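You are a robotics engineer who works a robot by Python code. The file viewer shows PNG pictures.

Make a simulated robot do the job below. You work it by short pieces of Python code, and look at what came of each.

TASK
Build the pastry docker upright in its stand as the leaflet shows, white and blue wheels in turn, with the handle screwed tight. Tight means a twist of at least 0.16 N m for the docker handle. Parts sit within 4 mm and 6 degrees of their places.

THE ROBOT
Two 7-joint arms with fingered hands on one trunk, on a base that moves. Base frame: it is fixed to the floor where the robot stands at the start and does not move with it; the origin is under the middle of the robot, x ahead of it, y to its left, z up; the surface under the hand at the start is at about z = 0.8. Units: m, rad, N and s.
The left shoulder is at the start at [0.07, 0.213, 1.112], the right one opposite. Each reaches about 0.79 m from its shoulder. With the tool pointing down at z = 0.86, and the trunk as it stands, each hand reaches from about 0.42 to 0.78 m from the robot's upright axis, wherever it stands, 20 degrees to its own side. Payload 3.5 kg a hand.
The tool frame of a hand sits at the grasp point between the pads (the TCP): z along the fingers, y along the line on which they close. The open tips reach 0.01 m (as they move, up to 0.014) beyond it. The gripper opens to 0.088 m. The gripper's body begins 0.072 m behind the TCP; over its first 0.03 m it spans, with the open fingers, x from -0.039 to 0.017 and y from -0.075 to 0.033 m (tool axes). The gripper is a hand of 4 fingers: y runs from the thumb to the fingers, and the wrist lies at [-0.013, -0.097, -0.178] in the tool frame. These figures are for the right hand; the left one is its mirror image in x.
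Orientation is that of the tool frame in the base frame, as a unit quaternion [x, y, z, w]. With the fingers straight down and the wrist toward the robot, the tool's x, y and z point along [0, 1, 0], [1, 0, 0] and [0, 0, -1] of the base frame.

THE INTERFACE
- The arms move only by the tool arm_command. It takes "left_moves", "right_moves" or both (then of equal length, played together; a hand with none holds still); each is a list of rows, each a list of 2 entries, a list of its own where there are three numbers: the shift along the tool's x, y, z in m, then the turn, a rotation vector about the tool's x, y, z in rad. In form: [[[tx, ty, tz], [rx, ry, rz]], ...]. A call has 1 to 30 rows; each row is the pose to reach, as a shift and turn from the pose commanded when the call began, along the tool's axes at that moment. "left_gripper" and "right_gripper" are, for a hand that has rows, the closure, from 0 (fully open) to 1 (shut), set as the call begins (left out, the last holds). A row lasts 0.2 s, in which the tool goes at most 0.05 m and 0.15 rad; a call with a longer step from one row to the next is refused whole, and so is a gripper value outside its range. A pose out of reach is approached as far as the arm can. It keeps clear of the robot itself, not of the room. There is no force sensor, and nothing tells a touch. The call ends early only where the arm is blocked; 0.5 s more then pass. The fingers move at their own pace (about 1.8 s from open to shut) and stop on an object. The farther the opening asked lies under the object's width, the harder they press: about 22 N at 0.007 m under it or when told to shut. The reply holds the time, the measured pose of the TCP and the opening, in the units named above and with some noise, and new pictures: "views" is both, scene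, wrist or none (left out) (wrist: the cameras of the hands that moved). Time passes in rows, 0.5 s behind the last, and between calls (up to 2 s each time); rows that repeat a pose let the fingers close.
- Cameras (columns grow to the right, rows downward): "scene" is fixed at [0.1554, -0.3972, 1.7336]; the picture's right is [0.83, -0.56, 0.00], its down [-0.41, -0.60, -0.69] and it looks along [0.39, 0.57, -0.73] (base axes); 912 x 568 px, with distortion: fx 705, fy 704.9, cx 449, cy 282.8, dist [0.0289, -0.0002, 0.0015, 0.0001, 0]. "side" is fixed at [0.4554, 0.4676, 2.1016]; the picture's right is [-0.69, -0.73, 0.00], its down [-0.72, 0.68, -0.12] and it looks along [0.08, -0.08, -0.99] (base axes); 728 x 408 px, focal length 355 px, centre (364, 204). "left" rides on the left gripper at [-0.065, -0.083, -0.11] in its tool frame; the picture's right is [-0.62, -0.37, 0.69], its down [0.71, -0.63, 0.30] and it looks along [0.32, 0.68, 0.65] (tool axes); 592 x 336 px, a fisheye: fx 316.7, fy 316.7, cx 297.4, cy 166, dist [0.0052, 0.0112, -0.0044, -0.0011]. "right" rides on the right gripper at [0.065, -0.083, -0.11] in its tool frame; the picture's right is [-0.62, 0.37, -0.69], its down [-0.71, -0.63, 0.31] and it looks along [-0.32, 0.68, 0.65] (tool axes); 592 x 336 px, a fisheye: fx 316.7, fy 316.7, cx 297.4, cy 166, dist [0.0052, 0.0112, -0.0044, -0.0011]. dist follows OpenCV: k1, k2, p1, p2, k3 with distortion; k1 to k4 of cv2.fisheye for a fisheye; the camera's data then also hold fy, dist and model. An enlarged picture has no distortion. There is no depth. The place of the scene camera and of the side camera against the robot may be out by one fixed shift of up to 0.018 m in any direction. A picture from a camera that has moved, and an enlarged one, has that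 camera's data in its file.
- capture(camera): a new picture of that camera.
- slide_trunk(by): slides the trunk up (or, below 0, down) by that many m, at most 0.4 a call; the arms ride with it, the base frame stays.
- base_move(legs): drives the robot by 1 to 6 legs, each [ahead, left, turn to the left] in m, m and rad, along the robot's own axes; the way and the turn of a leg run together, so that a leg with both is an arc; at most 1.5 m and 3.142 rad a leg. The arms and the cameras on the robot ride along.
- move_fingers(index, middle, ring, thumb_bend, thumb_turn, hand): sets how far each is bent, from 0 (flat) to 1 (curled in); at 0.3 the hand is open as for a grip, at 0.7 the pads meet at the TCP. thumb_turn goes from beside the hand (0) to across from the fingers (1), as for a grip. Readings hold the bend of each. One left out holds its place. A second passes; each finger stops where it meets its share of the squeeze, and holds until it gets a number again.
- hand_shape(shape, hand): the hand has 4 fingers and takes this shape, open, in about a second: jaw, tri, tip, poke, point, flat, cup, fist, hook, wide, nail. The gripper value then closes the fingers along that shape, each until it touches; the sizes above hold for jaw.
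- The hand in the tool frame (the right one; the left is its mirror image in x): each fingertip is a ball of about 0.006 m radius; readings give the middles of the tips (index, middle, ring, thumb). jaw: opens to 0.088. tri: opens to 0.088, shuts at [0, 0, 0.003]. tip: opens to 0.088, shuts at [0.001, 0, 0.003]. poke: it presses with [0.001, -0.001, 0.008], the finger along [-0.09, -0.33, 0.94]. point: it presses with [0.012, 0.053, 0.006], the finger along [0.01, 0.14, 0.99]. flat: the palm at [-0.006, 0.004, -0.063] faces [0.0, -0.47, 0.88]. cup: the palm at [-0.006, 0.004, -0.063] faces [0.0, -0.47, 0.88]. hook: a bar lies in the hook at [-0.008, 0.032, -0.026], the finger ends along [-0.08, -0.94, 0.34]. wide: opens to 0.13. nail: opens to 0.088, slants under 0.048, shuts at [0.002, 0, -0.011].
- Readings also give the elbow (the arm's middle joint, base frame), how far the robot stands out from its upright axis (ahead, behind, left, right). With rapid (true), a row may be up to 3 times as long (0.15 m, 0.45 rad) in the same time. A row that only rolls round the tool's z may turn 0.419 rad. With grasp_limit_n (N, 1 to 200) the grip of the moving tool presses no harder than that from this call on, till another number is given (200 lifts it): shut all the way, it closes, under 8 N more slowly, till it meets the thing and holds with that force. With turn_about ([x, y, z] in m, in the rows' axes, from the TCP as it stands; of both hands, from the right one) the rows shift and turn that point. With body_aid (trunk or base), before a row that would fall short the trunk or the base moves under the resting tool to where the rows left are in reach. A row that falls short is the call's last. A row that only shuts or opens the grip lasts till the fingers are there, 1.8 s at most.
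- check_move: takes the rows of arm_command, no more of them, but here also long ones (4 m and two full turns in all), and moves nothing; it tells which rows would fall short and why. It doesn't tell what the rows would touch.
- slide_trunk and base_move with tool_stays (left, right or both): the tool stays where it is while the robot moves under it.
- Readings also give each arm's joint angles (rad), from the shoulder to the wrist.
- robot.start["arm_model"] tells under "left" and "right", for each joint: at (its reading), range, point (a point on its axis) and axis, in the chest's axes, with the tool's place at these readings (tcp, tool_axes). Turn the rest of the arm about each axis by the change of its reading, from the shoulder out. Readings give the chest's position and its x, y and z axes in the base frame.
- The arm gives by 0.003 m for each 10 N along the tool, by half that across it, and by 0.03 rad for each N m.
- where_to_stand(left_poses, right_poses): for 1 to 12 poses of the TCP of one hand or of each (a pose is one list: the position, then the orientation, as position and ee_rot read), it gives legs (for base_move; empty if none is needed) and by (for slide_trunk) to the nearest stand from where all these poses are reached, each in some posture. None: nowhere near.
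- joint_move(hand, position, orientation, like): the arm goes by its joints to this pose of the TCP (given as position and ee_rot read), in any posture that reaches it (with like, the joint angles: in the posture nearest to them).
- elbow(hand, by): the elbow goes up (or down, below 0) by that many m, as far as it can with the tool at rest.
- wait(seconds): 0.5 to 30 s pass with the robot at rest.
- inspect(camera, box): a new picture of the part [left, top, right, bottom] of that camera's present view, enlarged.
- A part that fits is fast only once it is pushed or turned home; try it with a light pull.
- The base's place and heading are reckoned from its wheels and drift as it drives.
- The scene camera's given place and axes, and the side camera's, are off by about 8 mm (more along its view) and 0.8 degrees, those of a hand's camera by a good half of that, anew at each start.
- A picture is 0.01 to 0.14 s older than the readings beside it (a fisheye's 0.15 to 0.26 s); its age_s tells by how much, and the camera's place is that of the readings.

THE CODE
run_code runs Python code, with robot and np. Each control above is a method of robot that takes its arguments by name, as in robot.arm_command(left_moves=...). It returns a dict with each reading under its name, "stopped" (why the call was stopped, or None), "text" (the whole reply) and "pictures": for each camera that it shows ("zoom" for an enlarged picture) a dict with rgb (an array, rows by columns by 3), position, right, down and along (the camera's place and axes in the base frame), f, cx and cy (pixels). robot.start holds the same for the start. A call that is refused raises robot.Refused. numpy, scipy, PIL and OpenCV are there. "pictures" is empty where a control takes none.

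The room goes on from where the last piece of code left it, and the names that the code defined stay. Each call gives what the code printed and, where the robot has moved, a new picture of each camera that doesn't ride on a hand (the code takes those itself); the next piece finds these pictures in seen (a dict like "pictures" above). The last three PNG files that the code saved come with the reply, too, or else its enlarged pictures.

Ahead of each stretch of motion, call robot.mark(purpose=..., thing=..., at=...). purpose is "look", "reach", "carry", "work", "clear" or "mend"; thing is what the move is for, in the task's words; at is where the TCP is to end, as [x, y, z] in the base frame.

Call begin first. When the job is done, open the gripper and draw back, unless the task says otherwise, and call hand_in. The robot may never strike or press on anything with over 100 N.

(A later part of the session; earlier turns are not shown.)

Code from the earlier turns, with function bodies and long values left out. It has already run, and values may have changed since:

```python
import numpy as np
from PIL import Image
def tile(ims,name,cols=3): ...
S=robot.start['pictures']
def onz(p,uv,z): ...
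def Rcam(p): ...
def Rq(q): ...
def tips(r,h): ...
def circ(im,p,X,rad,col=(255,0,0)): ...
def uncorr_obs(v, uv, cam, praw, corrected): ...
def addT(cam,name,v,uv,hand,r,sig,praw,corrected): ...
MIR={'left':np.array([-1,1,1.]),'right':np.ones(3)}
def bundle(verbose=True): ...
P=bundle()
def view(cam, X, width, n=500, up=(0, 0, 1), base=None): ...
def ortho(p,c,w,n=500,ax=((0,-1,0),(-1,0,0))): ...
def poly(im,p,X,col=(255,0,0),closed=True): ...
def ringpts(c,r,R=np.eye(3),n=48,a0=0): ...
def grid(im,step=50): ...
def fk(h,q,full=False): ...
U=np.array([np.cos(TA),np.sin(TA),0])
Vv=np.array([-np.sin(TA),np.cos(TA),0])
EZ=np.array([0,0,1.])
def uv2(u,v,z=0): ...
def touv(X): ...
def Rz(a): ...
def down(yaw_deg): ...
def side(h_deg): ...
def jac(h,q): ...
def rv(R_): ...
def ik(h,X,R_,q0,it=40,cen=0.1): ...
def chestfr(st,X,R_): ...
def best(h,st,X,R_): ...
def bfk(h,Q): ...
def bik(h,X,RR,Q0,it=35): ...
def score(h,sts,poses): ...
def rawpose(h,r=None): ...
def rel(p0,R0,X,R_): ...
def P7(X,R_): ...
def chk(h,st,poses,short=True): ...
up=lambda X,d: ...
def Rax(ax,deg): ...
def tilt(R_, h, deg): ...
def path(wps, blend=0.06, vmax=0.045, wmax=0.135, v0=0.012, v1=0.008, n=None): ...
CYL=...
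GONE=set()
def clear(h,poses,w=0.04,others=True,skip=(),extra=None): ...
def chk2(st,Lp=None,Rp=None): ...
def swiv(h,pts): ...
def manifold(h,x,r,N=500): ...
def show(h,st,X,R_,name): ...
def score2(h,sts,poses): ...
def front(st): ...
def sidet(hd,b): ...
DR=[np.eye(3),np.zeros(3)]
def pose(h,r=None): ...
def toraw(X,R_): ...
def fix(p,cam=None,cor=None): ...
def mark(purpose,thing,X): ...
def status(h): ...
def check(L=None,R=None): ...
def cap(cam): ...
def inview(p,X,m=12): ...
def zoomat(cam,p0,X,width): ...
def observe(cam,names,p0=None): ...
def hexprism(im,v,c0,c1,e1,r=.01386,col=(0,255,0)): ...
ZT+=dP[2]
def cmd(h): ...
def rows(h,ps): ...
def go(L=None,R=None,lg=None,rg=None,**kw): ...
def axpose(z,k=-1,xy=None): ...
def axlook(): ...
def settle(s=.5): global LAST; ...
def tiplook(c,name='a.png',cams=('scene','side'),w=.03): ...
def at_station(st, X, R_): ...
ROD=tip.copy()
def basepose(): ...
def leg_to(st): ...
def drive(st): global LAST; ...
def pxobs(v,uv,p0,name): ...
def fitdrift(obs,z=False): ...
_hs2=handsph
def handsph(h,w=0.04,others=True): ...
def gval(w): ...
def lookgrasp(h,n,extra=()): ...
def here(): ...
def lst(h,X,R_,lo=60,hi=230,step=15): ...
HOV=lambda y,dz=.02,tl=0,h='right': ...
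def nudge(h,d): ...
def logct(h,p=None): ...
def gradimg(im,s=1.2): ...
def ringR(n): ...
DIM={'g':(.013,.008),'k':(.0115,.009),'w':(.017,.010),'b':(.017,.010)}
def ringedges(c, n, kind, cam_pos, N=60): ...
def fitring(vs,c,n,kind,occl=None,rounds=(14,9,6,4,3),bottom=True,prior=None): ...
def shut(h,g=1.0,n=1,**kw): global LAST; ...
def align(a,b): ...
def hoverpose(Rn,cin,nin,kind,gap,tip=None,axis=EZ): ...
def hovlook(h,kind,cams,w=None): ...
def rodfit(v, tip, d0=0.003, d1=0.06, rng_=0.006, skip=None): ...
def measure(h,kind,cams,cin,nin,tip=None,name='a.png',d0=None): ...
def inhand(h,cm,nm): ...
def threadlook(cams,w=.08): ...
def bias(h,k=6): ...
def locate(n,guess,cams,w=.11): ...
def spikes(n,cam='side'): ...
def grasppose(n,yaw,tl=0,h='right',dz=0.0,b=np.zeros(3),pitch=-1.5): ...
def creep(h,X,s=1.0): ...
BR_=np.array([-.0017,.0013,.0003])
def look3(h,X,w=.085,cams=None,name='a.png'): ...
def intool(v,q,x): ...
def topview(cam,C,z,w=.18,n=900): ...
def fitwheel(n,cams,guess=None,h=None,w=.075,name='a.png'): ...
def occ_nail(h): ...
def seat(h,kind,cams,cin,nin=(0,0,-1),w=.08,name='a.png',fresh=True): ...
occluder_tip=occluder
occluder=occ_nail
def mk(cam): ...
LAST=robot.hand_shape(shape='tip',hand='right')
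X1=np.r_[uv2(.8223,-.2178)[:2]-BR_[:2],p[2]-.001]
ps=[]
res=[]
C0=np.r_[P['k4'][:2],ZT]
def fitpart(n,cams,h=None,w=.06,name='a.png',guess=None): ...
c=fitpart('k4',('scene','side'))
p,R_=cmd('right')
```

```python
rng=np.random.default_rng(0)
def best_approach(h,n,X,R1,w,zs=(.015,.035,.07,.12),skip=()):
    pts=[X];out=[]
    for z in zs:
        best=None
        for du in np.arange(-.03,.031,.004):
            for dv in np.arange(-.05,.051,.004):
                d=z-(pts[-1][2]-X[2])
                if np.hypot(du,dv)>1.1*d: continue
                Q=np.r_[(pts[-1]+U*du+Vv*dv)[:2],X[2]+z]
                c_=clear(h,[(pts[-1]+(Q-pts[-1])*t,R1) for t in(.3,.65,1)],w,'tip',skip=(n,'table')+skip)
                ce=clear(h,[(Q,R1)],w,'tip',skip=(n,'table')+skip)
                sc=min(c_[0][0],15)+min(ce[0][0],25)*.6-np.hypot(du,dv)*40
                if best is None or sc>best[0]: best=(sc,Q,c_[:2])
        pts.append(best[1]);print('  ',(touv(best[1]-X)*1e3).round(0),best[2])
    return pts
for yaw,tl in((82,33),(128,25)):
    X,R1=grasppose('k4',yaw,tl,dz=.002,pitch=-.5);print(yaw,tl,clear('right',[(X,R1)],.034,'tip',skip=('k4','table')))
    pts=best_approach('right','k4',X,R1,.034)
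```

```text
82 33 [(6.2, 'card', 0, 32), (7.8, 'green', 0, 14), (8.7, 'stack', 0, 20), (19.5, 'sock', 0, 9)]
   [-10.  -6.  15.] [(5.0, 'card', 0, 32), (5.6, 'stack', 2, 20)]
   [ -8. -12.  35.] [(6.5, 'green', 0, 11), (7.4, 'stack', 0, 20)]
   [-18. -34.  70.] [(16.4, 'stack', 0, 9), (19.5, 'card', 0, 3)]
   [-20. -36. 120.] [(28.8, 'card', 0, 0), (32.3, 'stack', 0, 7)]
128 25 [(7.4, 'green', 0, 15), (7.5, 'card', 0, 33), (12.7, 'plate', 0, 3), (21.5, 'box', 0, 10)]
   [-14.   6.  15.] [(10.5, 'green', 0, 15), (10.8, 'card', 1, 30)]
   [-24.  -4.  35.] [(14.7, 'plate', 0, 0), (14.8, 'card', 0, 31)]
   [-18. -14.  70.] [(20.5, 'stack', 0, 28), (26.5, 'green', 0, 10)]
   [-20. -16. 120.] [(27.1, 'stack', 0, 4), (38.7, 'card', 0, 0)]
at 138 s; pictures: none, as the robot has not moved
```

```python
X,R1=grasppose('k4',128,25,dz=.002,pitch=-.5)
def off(X,du,dv,dz): return X+U*du*1e-3+Vv*dv*1e-3+EZ*dz*1e-3
b=np.r_[BR_[:2],0]
p,R_=cmd('right')
ps=path([(p,R_),(p+EZ*.045,R_,.025),(off(X,0,-50,105),tilt(down(115),'right',19),.04),(off(X,-18,-14,70)-b,R1,.02),(off(X,-22,-4,35)-b,R1)],v0=.012,v1=.008)
print(len(ps),check(R=ps),clear('right',ps[2:],.02,'tip',skip=('k4',)))
for yaw in(70,90,110):
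    Xh,Rh=hoverpose(tilt(down(yaw),'right',25),np.array([0,0,.002]),tilt(down(yaw),'right',25).T@EZ,'k',.008)
    print(yaw,check(R=[ps[1],ps[5],ps[-1],(off(X,-20,-30,140),R1),(off(Xh,40,-60,10),Rh),(Xh,Rh),(Xh-EZ*.03,Rh)])[:300])
```

```text
13 OK [(20.6, 'card', 10, 31), (22.4, 'stack', 10, 29), (23.8, 'green', 10, 10), (28.2, 'plate', 10, 0)]
70 OK
90 OK
110 OK
at 138 s; pictures: scene, side
```

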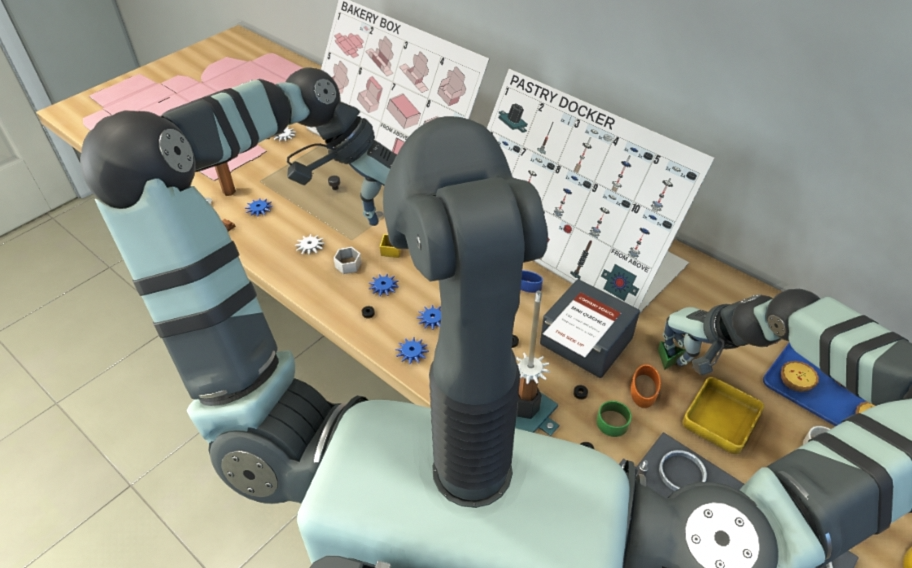

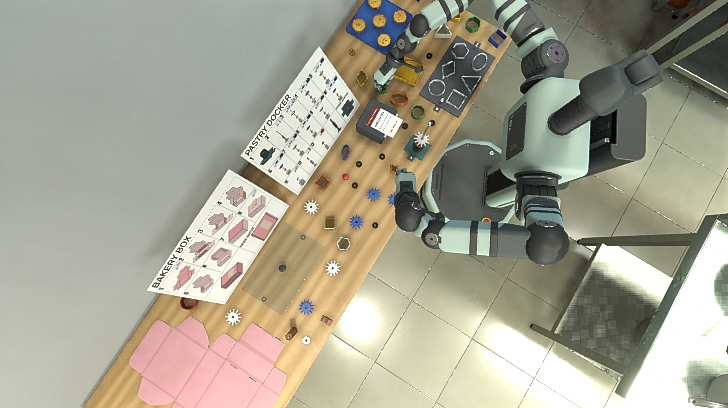

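```python
mark('reach','black spacer',X)
go(R=ps);settle(.5)
occluder=occluder_tip
S['scene']=cap('scene');S['side']=cap('side')
c=fitpart('k4',('right',),'right',name='b.png')
V1=look3('right',P['k4']+EZ*.03,.2)
```

```text
t 140.9 n 13 err mm [-3.3  1.2 -0.4] deg [ 0.03 -0.21 -0.24]
right uvz [ 0.6477 -0.1398  0.8432] w 0.0083 swiv 111 q [ 1.8   0.87  1.04  2.18  0.43  0.04 -2.3 ] margin 0.33
k4 [ 0.6729 -0.1348  0.8053] was [ 0.6722 -0.1355  0.8037] q 0.58
at 141 s; pictures: scene, side, b.png, a.png
```

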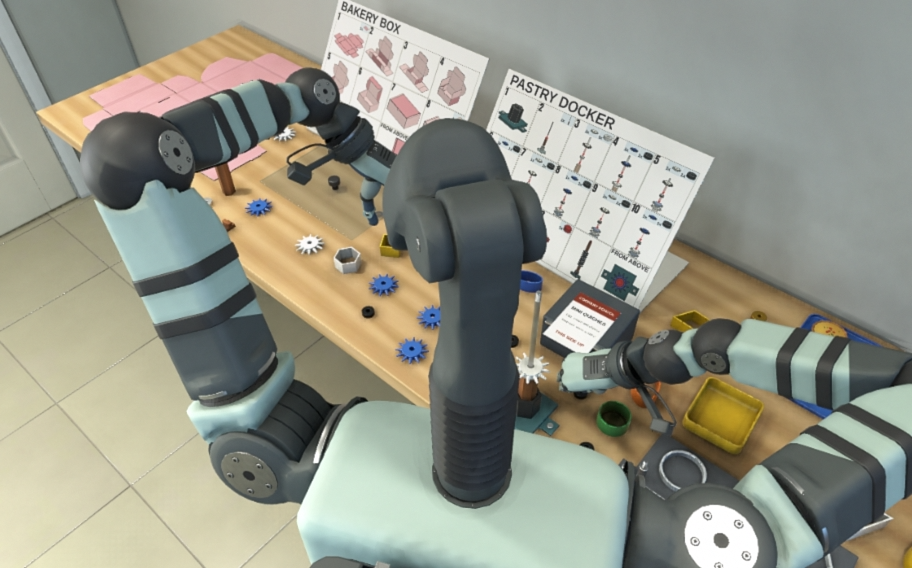

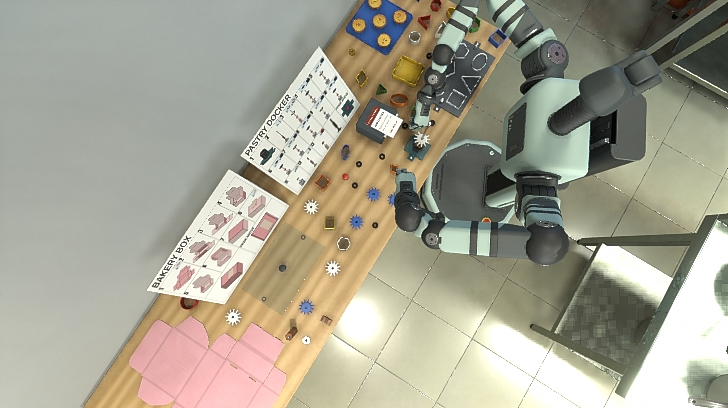

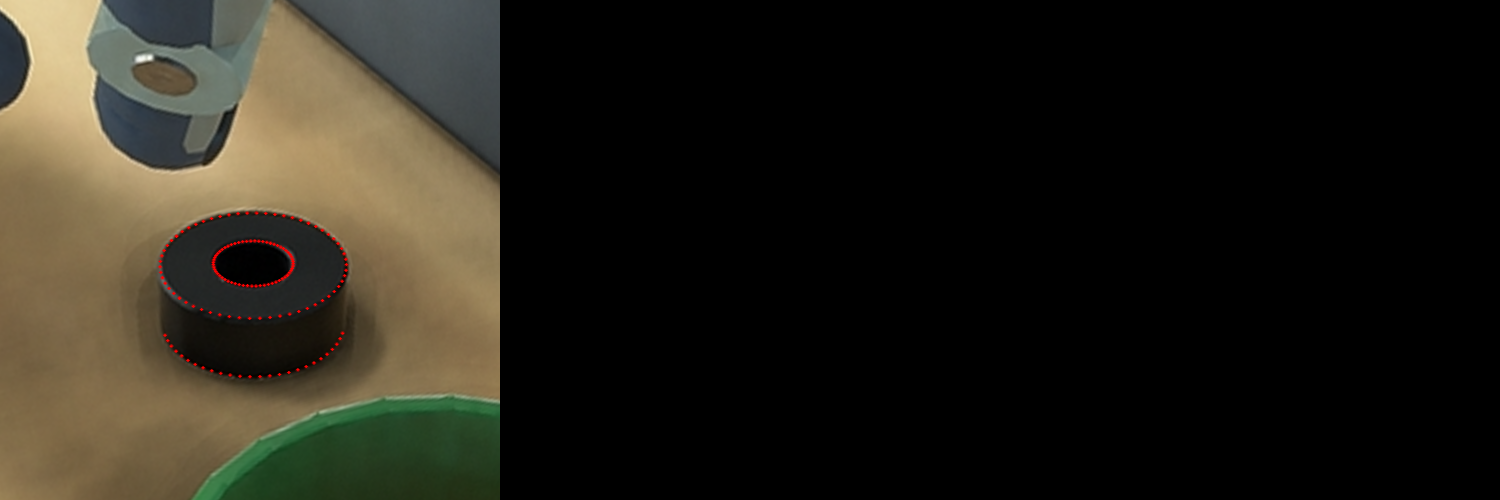

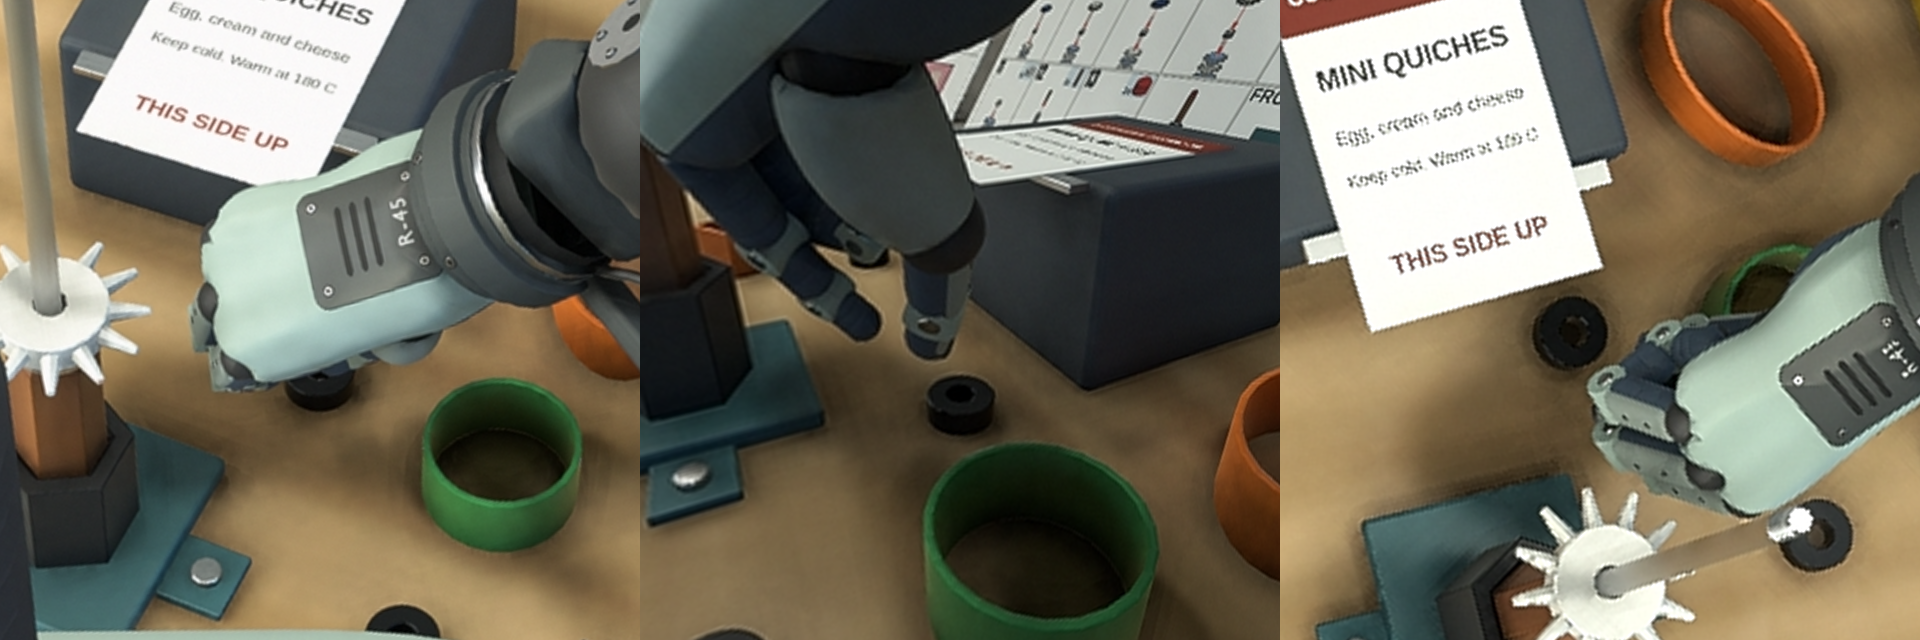

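```python
b=np.array([-.0024,.0013,-.0003])
X,R1=grasppose('k4',128,25,dz=.0005,pitch=-.5)
ws=[off(X,-15,-2,27),off(X,-8,0,17),off(X,-3,0,9),off(X,-.5,0,3),X]
print([clear('right',[(w_,R1)],.035,'tip',skip=('table',))[:2] for w_ in ws])
go(R=[(w_-b,R1) for w_ in ws],rg=gval(.035))
p2,R2=pose('right');T=(DR[0]@tips(LAST,'right')[[0,3]].T).T+DR[1];print('tip heights',(T[:,2]-ZT)*1e3,'mid-part',touv(T.mean(0)-P['k4'])*1e3)
V1=look3('right',P['k4']+EZ*.005,.08)
```

```text
[[(12.8, 'card', 0, 31), (17.7, 'green', 0, 11)], [(7.3, 'card', 0, 31), (9.2, 'k4', 0, 10)], [(5.3, 'k4', 0, 10), (8.9, 'card', 0, 31)], [(5.7, 'k4', 0, 10), (8.1, 'green', 0, 15)], [(5.8, 'k4', 0, 11), (6.4, 'green', 0, 15)]]
t 142.8 n 5 err mm [-3.4  2.3  0.7] deg [-0.06 -0.19  0.18]
right uvz [ 0.6706 -0.1349  0.8081] w 0.0323 swiv 113 q [ 1.72  0.83  1.01  2.05  0.36 -0.01 -2.4 ] margin 0.47
tip heights [5.2837 6.6091] mid-part [-0.1696  2.1932  1.5856]
at 143 s; pictures: scene, side, a.png
```

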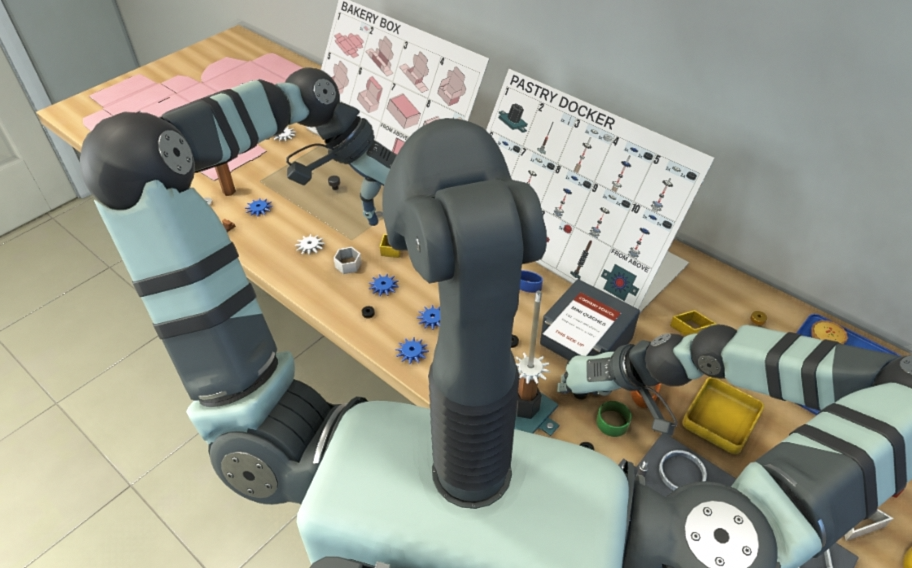

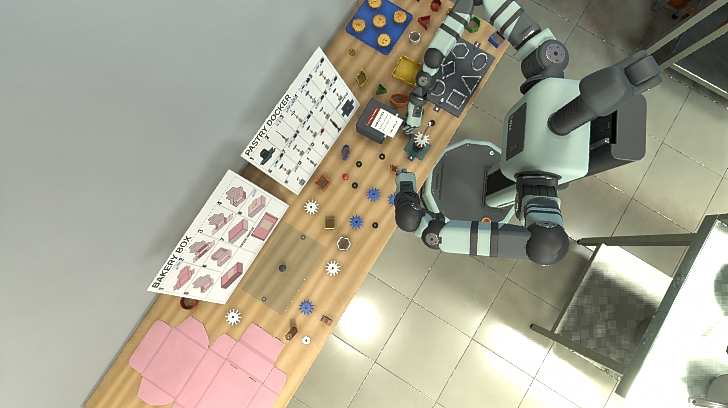

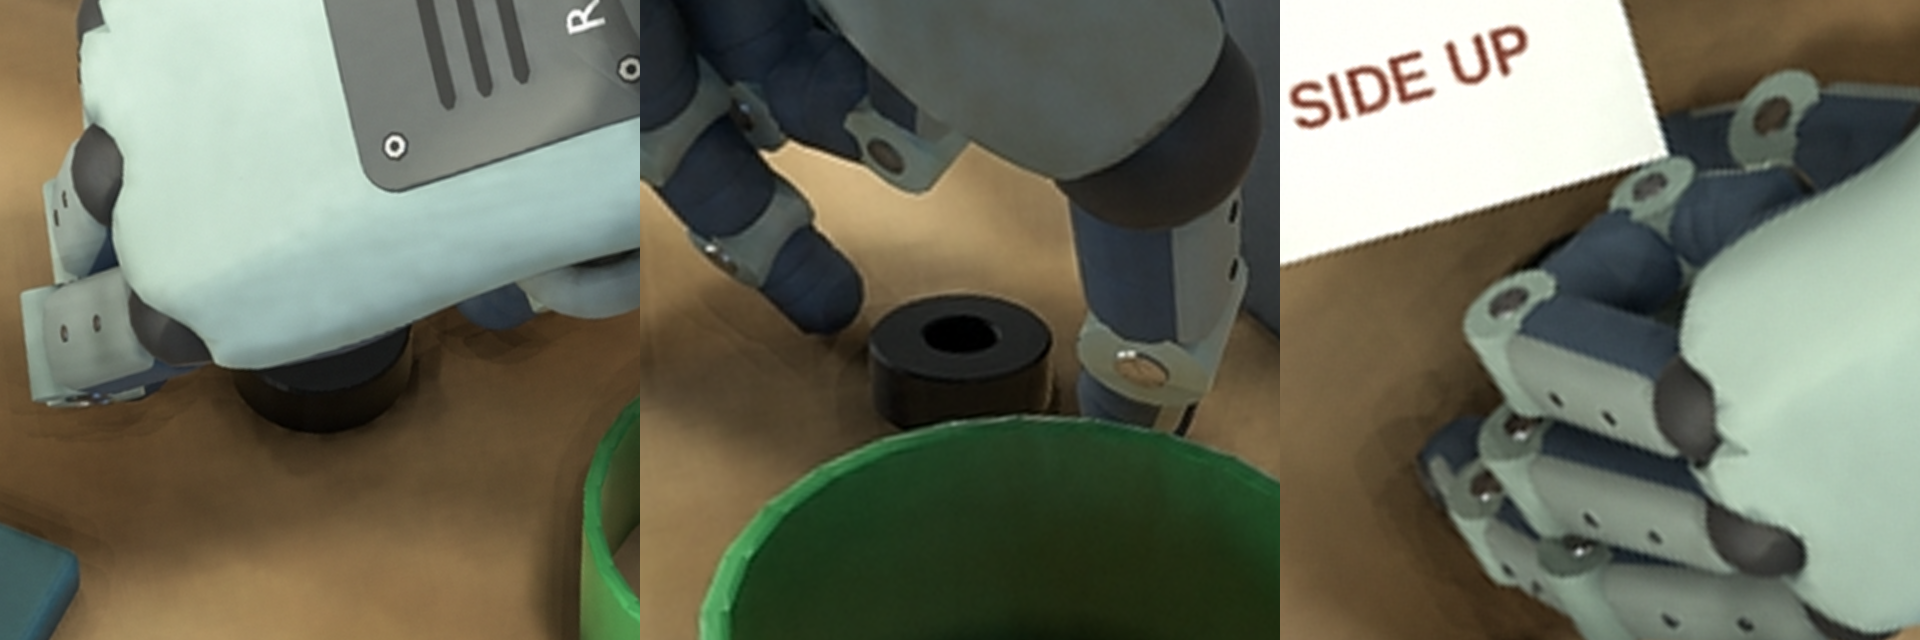

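```python
shut('right',1.0,4,grasp_limit_n=10)
p,R_=cmd('right')
mark('carry','black spacer',off(p,-12,-1,22))
go(R=[(off(p,0,0,4),R_),(off(p,-5,0,12),R_),(off(p,-12,-1,22),R_)])
print(LAST['right_fingertips'])
GONE.add('k4') if isinstance(GONE,set) else GONE.append('k4')
def seat(h,kind,cams,cin,nin=(0,0,-1),w=.08,name='a.png',fresh=True,occ=None):
    p,R_=pose(h);c=p+R_@np.array(cin);n=R_@np.array(nin,float)
    if fresh:
        for cam in cams:
            if cam in('scene','side'): S[cam]=cap(cam)
    vs=[view(cam,c,w,600) for cam in cams]
    occ=occ or(occ_nail if LAST[h+'_fingertips'][3][2]<-.004 else occluder_tip)
    c,n,ims,q=fitring(vs,c,n,kind,occ(h),rounds=(26,18,12,8,5,3),bottom=kind in'gk')
    tile([Image.fromarray(i) for i in ims],name,3)
    ci,ni=R_.T@(c-p),R_.T@n;print('in tool',(ci*1e3).round(1),ni.round(3),'q %.2f'%q,'tips',[LAST[h+'_fingertips'][i] for i in(0,3)],LAST[h+'_gripper_width'],'t',LAST['time_s']);return ci,ni
n0=R_.T@EZ;tp=np.array(LAST['right_fingertips'])[[0,3]].mean(0)
ci,ni=seat('right','k',('right',),tp+n0*.003,n0,w=.06)
```

```text
t 144.1 w 0.0141 [[0.0024, 0.0041, -0.0003], [0.0001, -0.0059, -0.0004]] None z 0.0078
t 145.2 n 3 err mm [-2.5  2.5 -0.1] deg [-0.17 -0.24  0.15]
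right uvz [ 0.6596 -0.136   0.8293] w 0.0 swiv 112 q [ 1.76  0.86  1.05  2.12  0.42  0.01 -2.35] margin 0.39
[[0.0019, 0.0043, 0.0026], [-0.0065, -0.0034, -0.0403], [-0.0208, -0.0067, -0.0469], [-0.0006, -0.0064, 0.0018]]
in tool [-24.9  31.5  65.2] [-0.744  0.661 -0.102] q 2.50 tips [[0.0019, 0.0043, 0.0026], [-0.0006, -0.0064, 0.0018]] 0.0 t 145.2
at 145 s; pictures: scene, side, a.png
```

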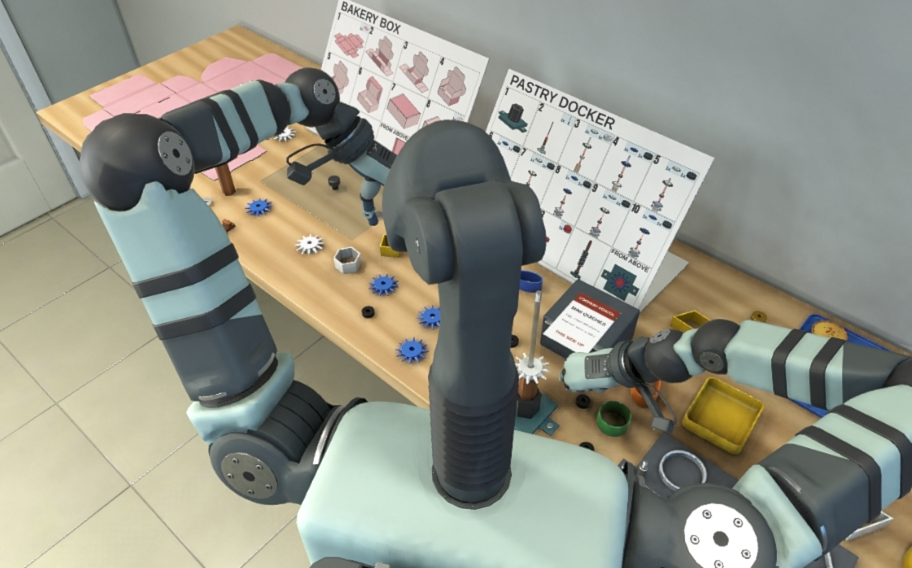

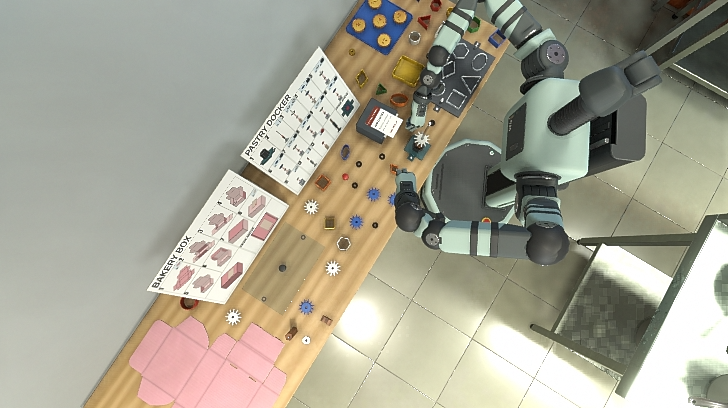

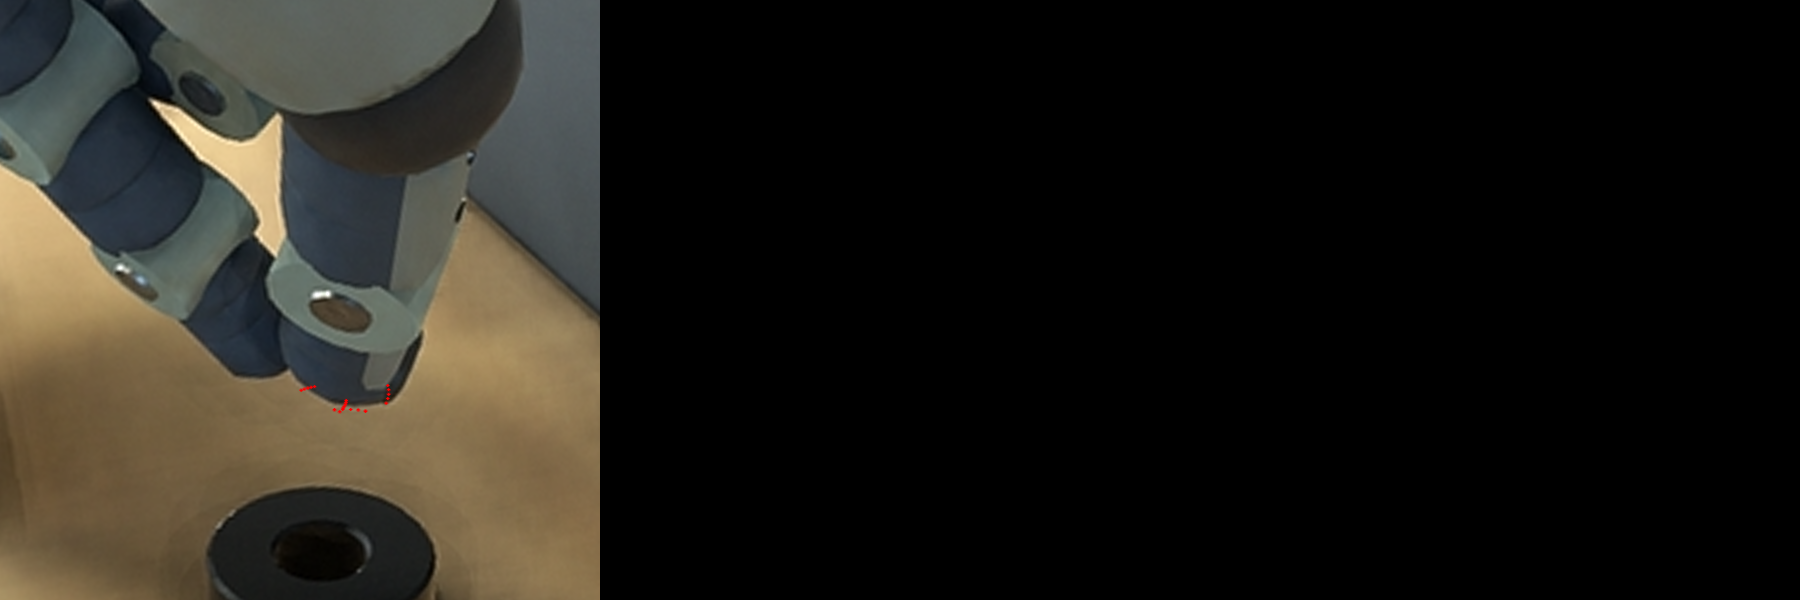

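```python
GONE.discard('k4') if isinstance(GONE,set) else GONE.remove('k4')
S['scene']=cap('scene');S['side']=cap('side')
g=onz(fix(S['scene'],'scene'),(583,400),ZT+.007);print(touv(g))
c=fitpart('k4',('scene',),'right',guess=g,name='b.png')
c2=fitpart('k4',('right',),'right',guess=c)
P['k4']=np.r_[c[:2],P['k4'][2]]
_handsph_tip=handsph
def handsph(h,w=0.04,others=True):
    if others=='tri':
        o=_hs2(h,w,True);o=np.vstack([o[:30],o[40:]]);o[:30,2]-=.002*(o[:30,2]>0)
        e=np.array([[-.021,-.006,-.044,.007],[-.024,.006,-.035,.009],[-.026,.018,-.044,.01],[-.027,.013,-.066,.012]]);e[:,:3]*=MIR[h]
        return np.vstack([o,e])
    return _handsph_tip(h,w,others)
for mode in('tri','tip'):
    res=[]
    for yaw in range(10,140,5):
        for tl in(0,4,8) if mode=='tri' else(0,8,15):
            X,R_=grasppose('k4',yaw,tl,dz=.001,pitch=-.5)
            c_=clear('right',[(X,R_)],.033,mode,skip=('k4','table'))
            res.append((c_[0][0],yaw,tl,c_[:3]))
    for t in sorted(set(r[2] for r in res)):
        for r in sorted([r for r in res if r[2]==t],reverse=True)[:3]: print(mode,r)
```

```text
[ 0.6608 -0.1474  0.8063]
k4 [ 0.6607 -0.1481  0.8076] was [ 0.6722 -0.1355  0.8037] q 0.53
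k4 [ 0.6596 -0.1477  0.8074] was [ 0.6722 -0.1355  0.8037] q 0.60
tri (3.0, 45, 0, [(3.0, 'card', 0, 9), (7.2, 'green', 0, 14), (12.9, 'box', 0, 38)])
tri (2.2, 50, 0, [(2.2, 'card', 0, 29), (5.1, 'green', 0, 14), (11.7, 'box', 0, 38)])
tri (2.2, 40, 0, [(2.2, 'card', 0, 9), (9.4, 'green', 0, 14), (14.5, 'box', 0, 38)])
tri (2.4, 35, 4, [(2.4, 'card', 0, 9), (12.8, 'green', 0, 13), (15.4, 'box', 0, 26)])
tri (2.1, 40, 4, [(2.1, 'card', 0, 29), (10.7, 'green', 0, 13), (15.5, 'box', 0, 38)])
tri (1.2, 30, 4, [(1.2, 'card', 0, 9), (14.5, 'box', 0, 26), (14.9, 'green', 0, 13)])
tri (3.5, 135, 8, [(3.5, 'green', 0, 14), (3.9, 'card', 0, 39), (3.9, 'plate', 0, 2)])
tri (1.5, 130, 8, [(1.5, 'green', 0, 14), (2.1, 'card', 0, 39), (4.6, 'plate', 0, 2)])
tri (1.3, 30, 8, [(1.3, 'card', 0, 29), (13.7, 'stack', 0, 34), (15.7, 'box', 0, 26)])
tip (3.0, 45, 0, [(3.0, 'card', 0, 9), (7.2, 'green', 0, 14), (12.9, 'box', 0, 32)])
tip (2.2, 50, 0, [(2.2, 'card', 0, 29), (5.1, 'green', 0, 14), (11.7, 'box', 0, 32)])
tip (2.2, 40, 0, [(2.2, 'card', 0, 9), (9.4, 'green', 0, 14), (14.5, 'box', 0, 32)])
tip (3.5, 135, 8, [(3.5, 'green', 0, 14), (3.9, 'card', 0, 33), (3.9, 'plate', 0, 2)])
tip (1.5, 130, 8, [(1.5, 'green', 0, 14), (2.1, 'card', 0, 33), (4.6, 'plate', 0, 2)])
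tip (1.3, 30, 8, [(1.3, 'card', 0, 29), (13.7, 'stack', 0, 24), (16.1, 'green', 0, 13)])
tip (4.1, 55, 15, [(4.1, 'card', 0, 29), (7.3, 'green', 0, 12), (21.5, 'box', 0, 32)])
tip (3.8, 60, 15, [(3.8, 'card', 0, 33), (5.3, 'green', 0, 13), (22.2, 'box', 0, 32)])
tip (3.1, 65, 15, [(3.1, 'card', 0, 33), (3.4, 'green', 0, 13), (23.1, 'box', 0, 32)])
at 145 s; pictures: b.png, a.png
```

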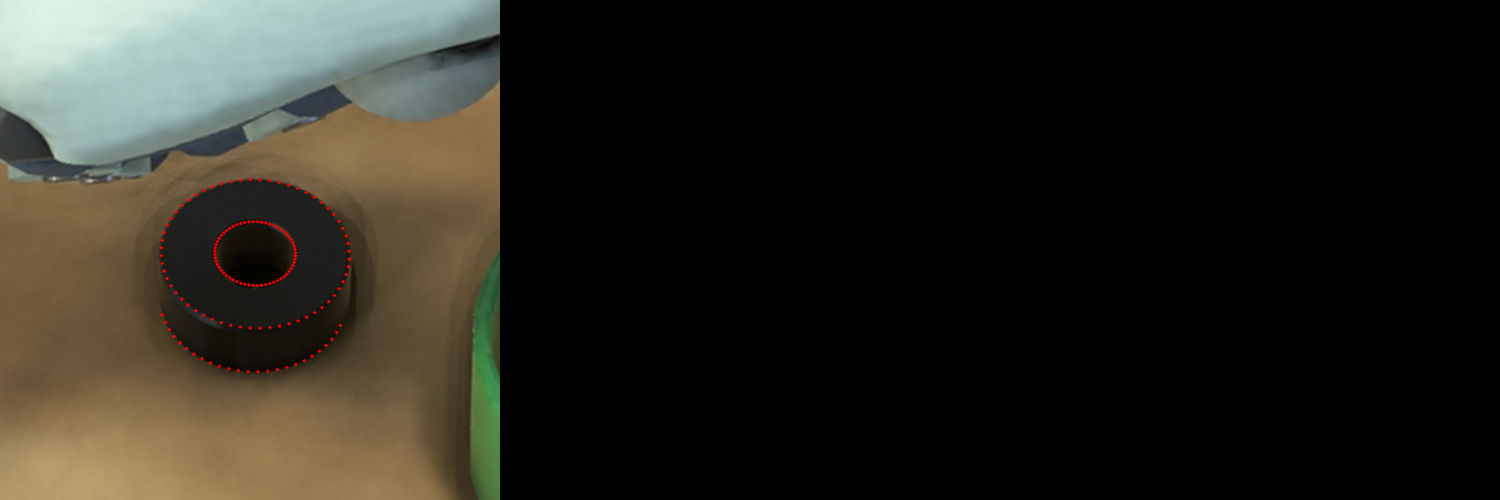

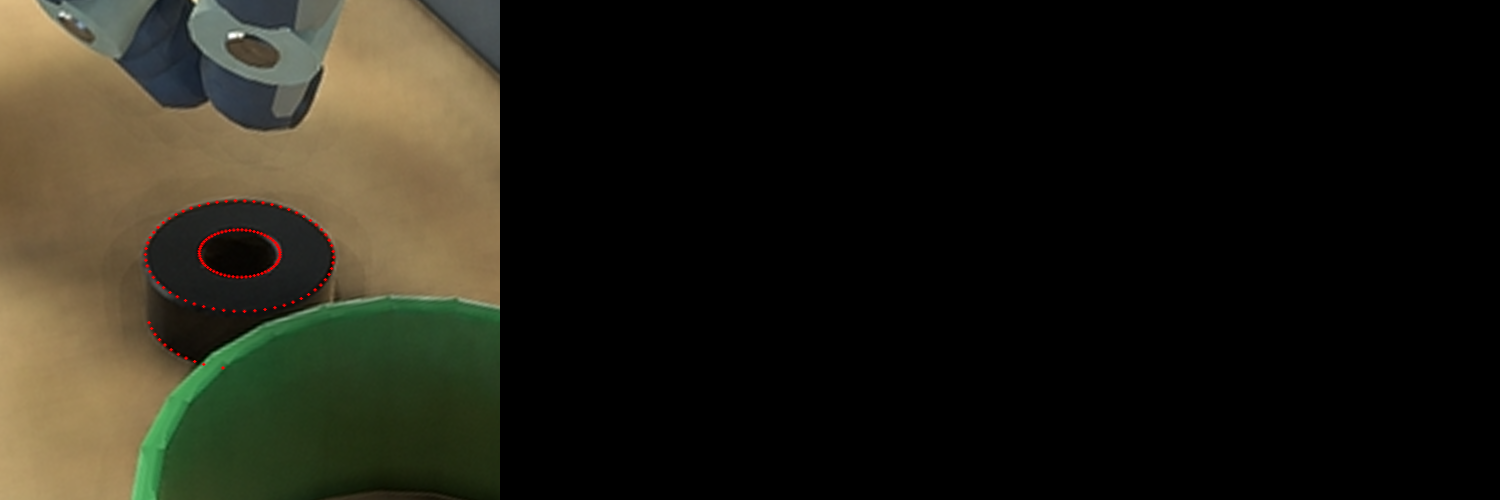

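```python
P['k4']=np.r_[uv2(.6602,-.1479)[:2],P['k4'][2]]
def best_approach(h,X,R1,w,mode,zs=(.012,.025,.045,.075),skip=()):
    pts=[X]
    for z in zs:
        best=None;d=z-(pts[-1][2]-X[2])
        for du in np.arange(-.024,.025,.003):
            for dv in np.arange(-.024,.025,.003):
                if np.hypot(du,dv)>1.0*d: continue
                Q=np.r_[(pts[-1]+U*du+Vv*dv)[:2],X[2]+z]
                c_=clear(h,[(pts[-1]+(Q-pts[-1])*t,R1) for t in(.3,.65,1)],w,mode,skip=('table',)+skip)
                ce=clear(h,[(Q,R1)],w,mode,skip=('table',)+skip)
                sc=min(c_[0][0],12)+min(ce[0][0],20)*.6-np.hypot(du,dv)*60
                if best is None or sc>best[0]: best=(sc,Q,c_[:3])
        pts.append(best[1]);print('  ',(touv(best[1]-X)*1e3).round(0),best[2])
    return pts
for yaw in(25,35):
    X,R1=grasppose('k4',yaw,0,dz=.0005,pitch=-1.0);X=X-R1[:,1]*.004+R1[:,0]*.002
    print(yaw,clear('right',[(X,R1)],.035,'tri',skip=('table',)))
    pts=best_approach('right',X,R1,.035,'tri')
```

```text
25 [(2.4, 'k4', 0, 0), (5.3, 'card', 0, 9), (13.1, 'green', 0, 37), (14.5, 'stack', 0, 34)]
   [ 6. -9. 12.] [(2.5, 'k4', 0, 0), (5.4, 'card', 0, 9), (8.9, 'green', 2, 12)]
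   [ -6. -12.  25.] [(8.1, 'k4', 0, 0), (9.2, 'card', 0, 8), (10.8, 'green', 0, 11)]
   [-12. -18.  45.] [(15.0, 'card', 0, 6), (17.7, 'green', 0, 10), (21.3, 'k4', 0, 0)]
   [-12. -18.  75.] [(21.0, 'card', 0, 4), (32.6, 'green', 0, 20), (34.9, 'box', 0, 24)]
35 [(2.4, 'k4', 0, 0), (6.7, 'card', 0, 9), (13.5, 'green', 0, 13), (18.6, 'box', 0, 26)]
   [-0. -0. 12.] [(2.4, 'k4', 0, 0), (4.2, 'card', 2, 8), (13.5, 'green', 0, 13)]
   [-9. -9. 25.] [(7.1, 'k4', 0, 0), (7.7, 'card', 0, 7), (14.6, 'green', 0, 12)]
   [-15. -15.  45.] [(14.4, 'card', 0, 26), (17.5, 'green', 0, 10), (21.3, 'k4', 0, 0)]
   [-15. -15.  75.] [(20.2, 'card', 0, 4), (33.9, 'green', 0, 10), (36.7, 'box', 0, 24)]
at 145 s; pictures: none, as the robot has not moved
```

```python
X,R1=grasppose('k4',35,0,dz=.0005,pitch=-1.0);X=X-R1[:,1]*.004+R1[:,0]*.002
p,R_=cmd('right');b=np.array([-.002,.0012,0])
top=off(X,-15,-20,95)
ps=path([(p,R_),(off(p,-8,-14,35),tilt(down(122),'right',22),.015),(off(X,-10,-30,85),tilt(down(80),'right',11),.02),(top-b,R1)],v0=.015,v1=.015)
print(len(ps),check(R=ps),clear('right',ps,.005,'tip'),clear('right',[(top,R1)],.088,'tri'))
ps2=path([(top-b,R1),(off(X,-15,-15,48)-b,R1,.012),(off(X,-9,-9,25)-b,R1)],v0=.01,v1=.008,vmax=.016)
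print(len(ps2),[clear('right',[q],max(.035,.088-.01*i),'tri')[0] for i,q in enumerate(ps2)])
```

```text
15 OK [(16.3, 'card', 0, 31), (27.0, 'green', 0, 10), (28.6, 'stack', 0, 29), (29.4, 'k4', 0, 0)] [(20.6, 'card', 0, 0), (31.0, 'box', 0, 20), (62.2, 'stack', 0, 7), (73.0, 'rod', 0, 30)]
5 [(9.3, 'card', 0, 0), (4.3, 'card', 0, 2), (5.8, 'card', 0, 4), (7.8, 'card', 0, 6), (10.2, 'card', 0, 6)]
at 145 s; pictures: scene, side
```

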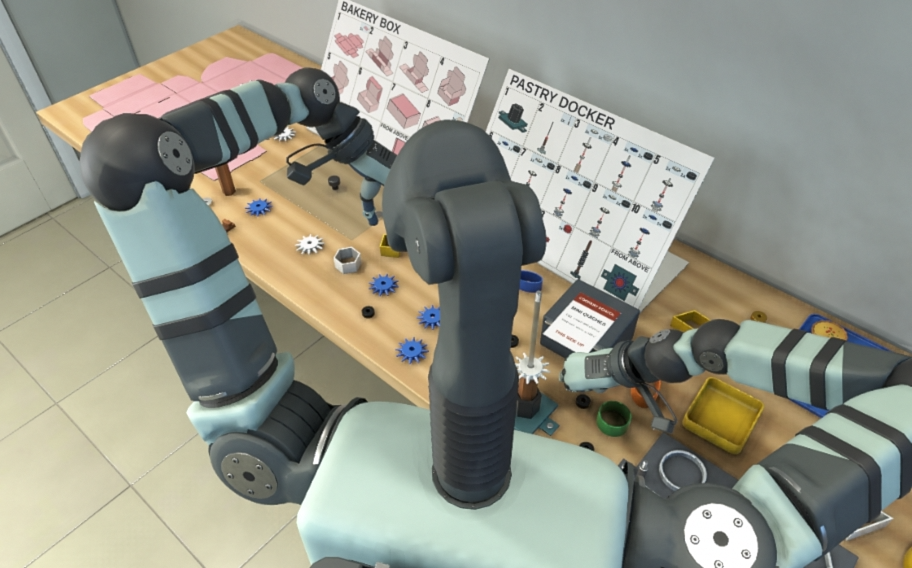

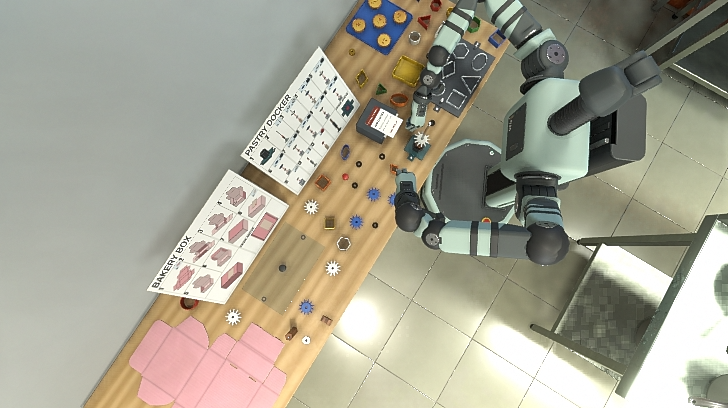

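```python
top=off(X,-26,-28,92)
ps=path([(p,R_),(off(p,-8,-14,35),tilt(down(122),'right',22),.015),(off(X,-14,-30,80),tilt(down(80),'right',11),.02),(top-b,R1)],v0=.02,v1=.02)
ps2=path([(top-b,R1),(off(X,-20,-19,52)-b,R1,.012),(off(X,-9,-9,25)-b,R1)],v0=.008,v1=.008,vmax=.013)
print(len(ps),clear('right',ps,.005,'tip'),len(ps2),[clear('right',[q],max(.035,.088-.008*i),'tri')[0] for i,q in enumerate(ps2)])
mark('mend','black spacer',X)
go(R=ps)
LAST=robot.hand_shape(shape='tri',hand='right')
go(R=ps2,rg=gval(.035));settle(.5)
print(LAST['right_fingertips'],LAST['right_bend'])
V1=look3('right',P['k4']+EZ*.02,.13)
c2=fitpart('k4',('right',),'right',name='b.png')
```

```text
15 [(18.7, 'card', 0, 31), (27.9, 'green', 0, 10), (28.9, 'stack', 0, 28), (32.4, 'k4', 0, 0)] 6 [(16.1, 'card', 0, 0), (12.0, 'card', 0, 2), (10.0, 'card', 0, 3), (10.6, 'card', 0, 4), (9.7, 'card', 0, 6), (10.2, 'card', 0, 6)]
Traceback (most recent call last):
  File "code133", line 6, in <module>
    go(R=ps)
    ~~^^^^^^
  File "code35", line 7, in go
    r=_go(L,R,lg,rg,**kw)
  File "code30", line 35, in go
    if c!='OK': raise RuntimeError(c)
                ^^^^^^^^^^^^^^^^^^^^^
RuntimeError: right hand would fall short: row 14, 15 (row 14: joint 4, 5 at its end (1 is at the shoulder); short by 0.003 m and 0.035 rad; the last pose is in reach with the trunk moved by 0.05 m; with body_aid the robot looks for a place from which the rows are in reach)
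at 145 s; pictures: scene, side
```

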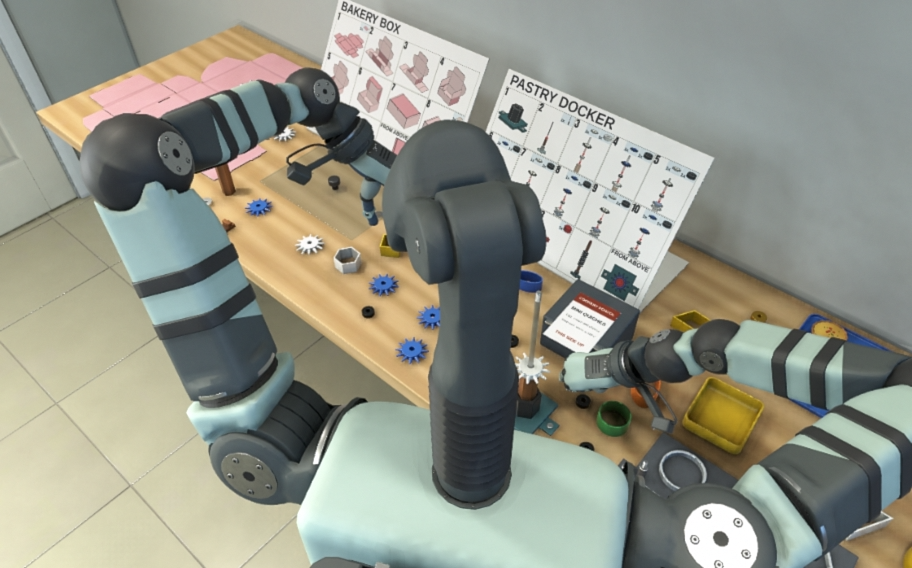

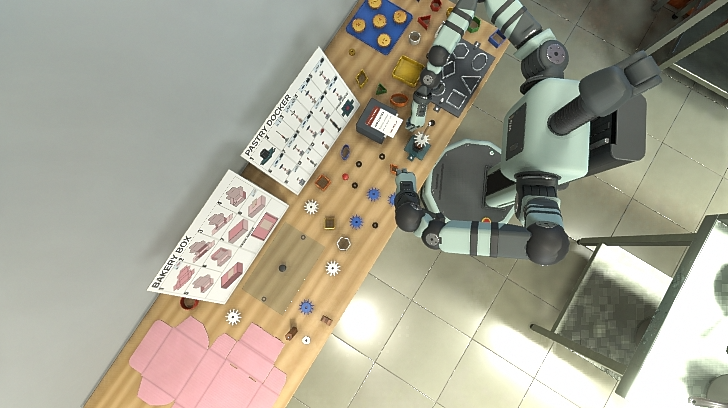

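```python
for yaw,yt in((35,50),(40,52),(43,55)):
    X,R1=grasppose('k4',yaw,0,dz=.0005,pitch=-1.0);X=X-R1[:,1]*.004+R1[:,0]*.002
    top=off(X,-16,-30,92);Rt=down(yt)
    seq=[(off(p,-8,-14,35),tilt(down(122),'right',22)),(off(X,-12,-30,80),tilt(down(85),'right',11)),(top-b,Rt),(off(X,-16,-22,52)-b,down((yaw+yt)/2)),(off(X,-9,-9,25)-b,R1),(X-b,R1),(off(X,-5,-8,30)-b,R1),(off(X,-5,-20,100)-b,Rt),(np.r_[uv2(.64,-.14)[:2],1.10],down(65)),(ROD+EZ*.02,down(70))]
    print(yaw,yt,check(R=seq)[:200],clear('right',[(X,R1)],.035,'tri',skip=('table','k4'))[:2])
    ps2=path([(top-b,Rt),(off(X,-16,-22,52)-b,down((yaw+yt)/2),.012),(off(X,-9,-9,25)-b,R1)],v0=.008,v1=.008,vmax=.014,wmax=.07)
    print(len(ps2),[clear('right',[q],max(.035,.088-.008*i),'tri')[0][:2] for i,q in enumerate(ps2)])
```

```text
35 50 OK [(6.7, 'card', 0, 9), (13.5, 'green', 0, 13)]
6 [(11.0, 'card'), (8.2, 'card'), (7.9, 'card'), (9.7, 'card'), (9.1, 'card'), (10.2, 'card')]
40 52 OK [(7.4, 'card', 0, 29), (10.9, 'green', 0, 14)]
6 [(11.0, 'card'), (8.2, 'card'), (8.0, 'card'), (9.8, 'card'), (9.5, 'card'), (10.2, 'card')]
43 55 OK [(6.7, 'card', 0, 29), (9.2, 'green', 0, 14)]
6 [(11.3, 'card'), (8.6, 'card'), (8.3, 'card'), (9.8, 'card'), (8.1, 'card'), (8.9, 'card')]
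at 145 s; pictures: scene, side
```

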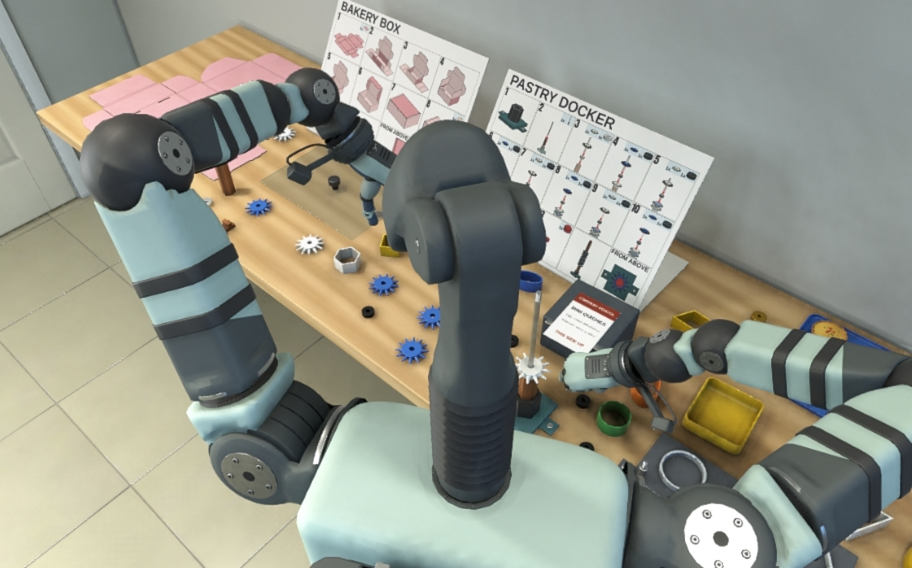

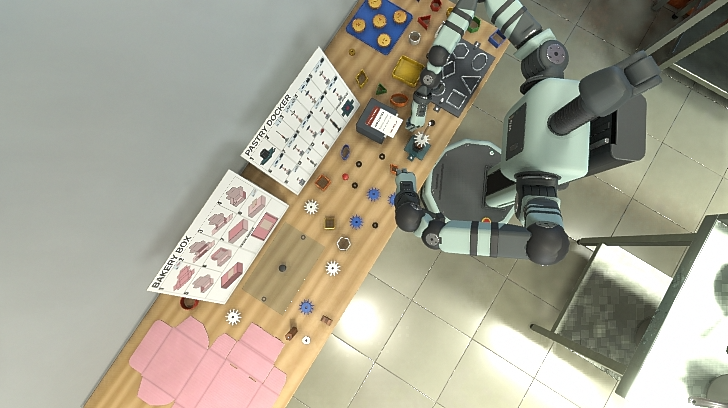

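```python
yaw,yt=40,52
X,R1=grasppose('k4',yaw,0,dz=.0005,pitch=-1.0);X=X-R1[:,1]*.004+R1[:,0]*.002
top=off(X,-18,-32,94);Rt=down(yt)
ps=path([(p,R_),(off(p,-8,-14,35),tilt(down(122),'right',22),.015),(off(X,-12,-30,80),tilt(down(85),'right',11),.02),(top-b,Rt)],v0=.02,v1=.02)
ps2=path([(top-b,Rt),(off(X,-17,-23,52)-b,down((yaw+yt)/2),.012),(off(X,-9,-9,25)-b,R1)],v0=.008,v1=.008,vmax=.014,wmax=.07)
print(len(ps),clear('right',ps,.005,'tip'),check(R=ps+ps2))
mark('mend','black spacer',X)
go(R=ps)
LAST=robot.hand_shape(shape='tri',hand='right')
go(R=ps2,rg=gval(.035));settle(.5)
print(LAST['right_fingertips'],LAST['right_bend'])
V1=look3('right',P['k4']+EZ*.02,.13)
c2=fitpart('k4',('right',),'right',name='b.png')
```

```text
12 [(20.0, 'card', 0, 31), (28.5, 'green', 0, 10), (28.9, 'stack', 0, 28), (34.0, 'k4', 0, 0)] OK
t 148.1 n 12 err mm [-1.6  0.4  0.3] deg [ 0.02  0.11 -0.07]
right uvz [ 0.638  -0.1819  0.9016] w 0.0 swiv 121 q [ 2.12  0.74  1.11  2.49  0.99  0.43 -0.37] margin 0.02
t 151.7 n 6 err mm [-1.8  1.8  1.3] deg [ 0.17 -0.1   0.09]
right uvz [ 0.6471 -0.1575  0.8336] w 0.0352 swiv 127 q [ 1.92  0.48  1.01  2.36  1.03  0.72 -0.07] margin 0.16
[[0.0072, 0.0232, 0.0028], [-0.0065, 0.0229, 0.0039], [-0.0207, -0.0059, -0.0473], [0.0001, -0.0235, 0.0028]] [0.54, 0.54, 0.95, 0.54, 1.0]
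k4 [ 0.6606 -0.1488  0.8061] was [ 0.6602 -0.1479  0.8037] q 1.03
at 152 s; pictures: scene, side, a.png, b.png
```

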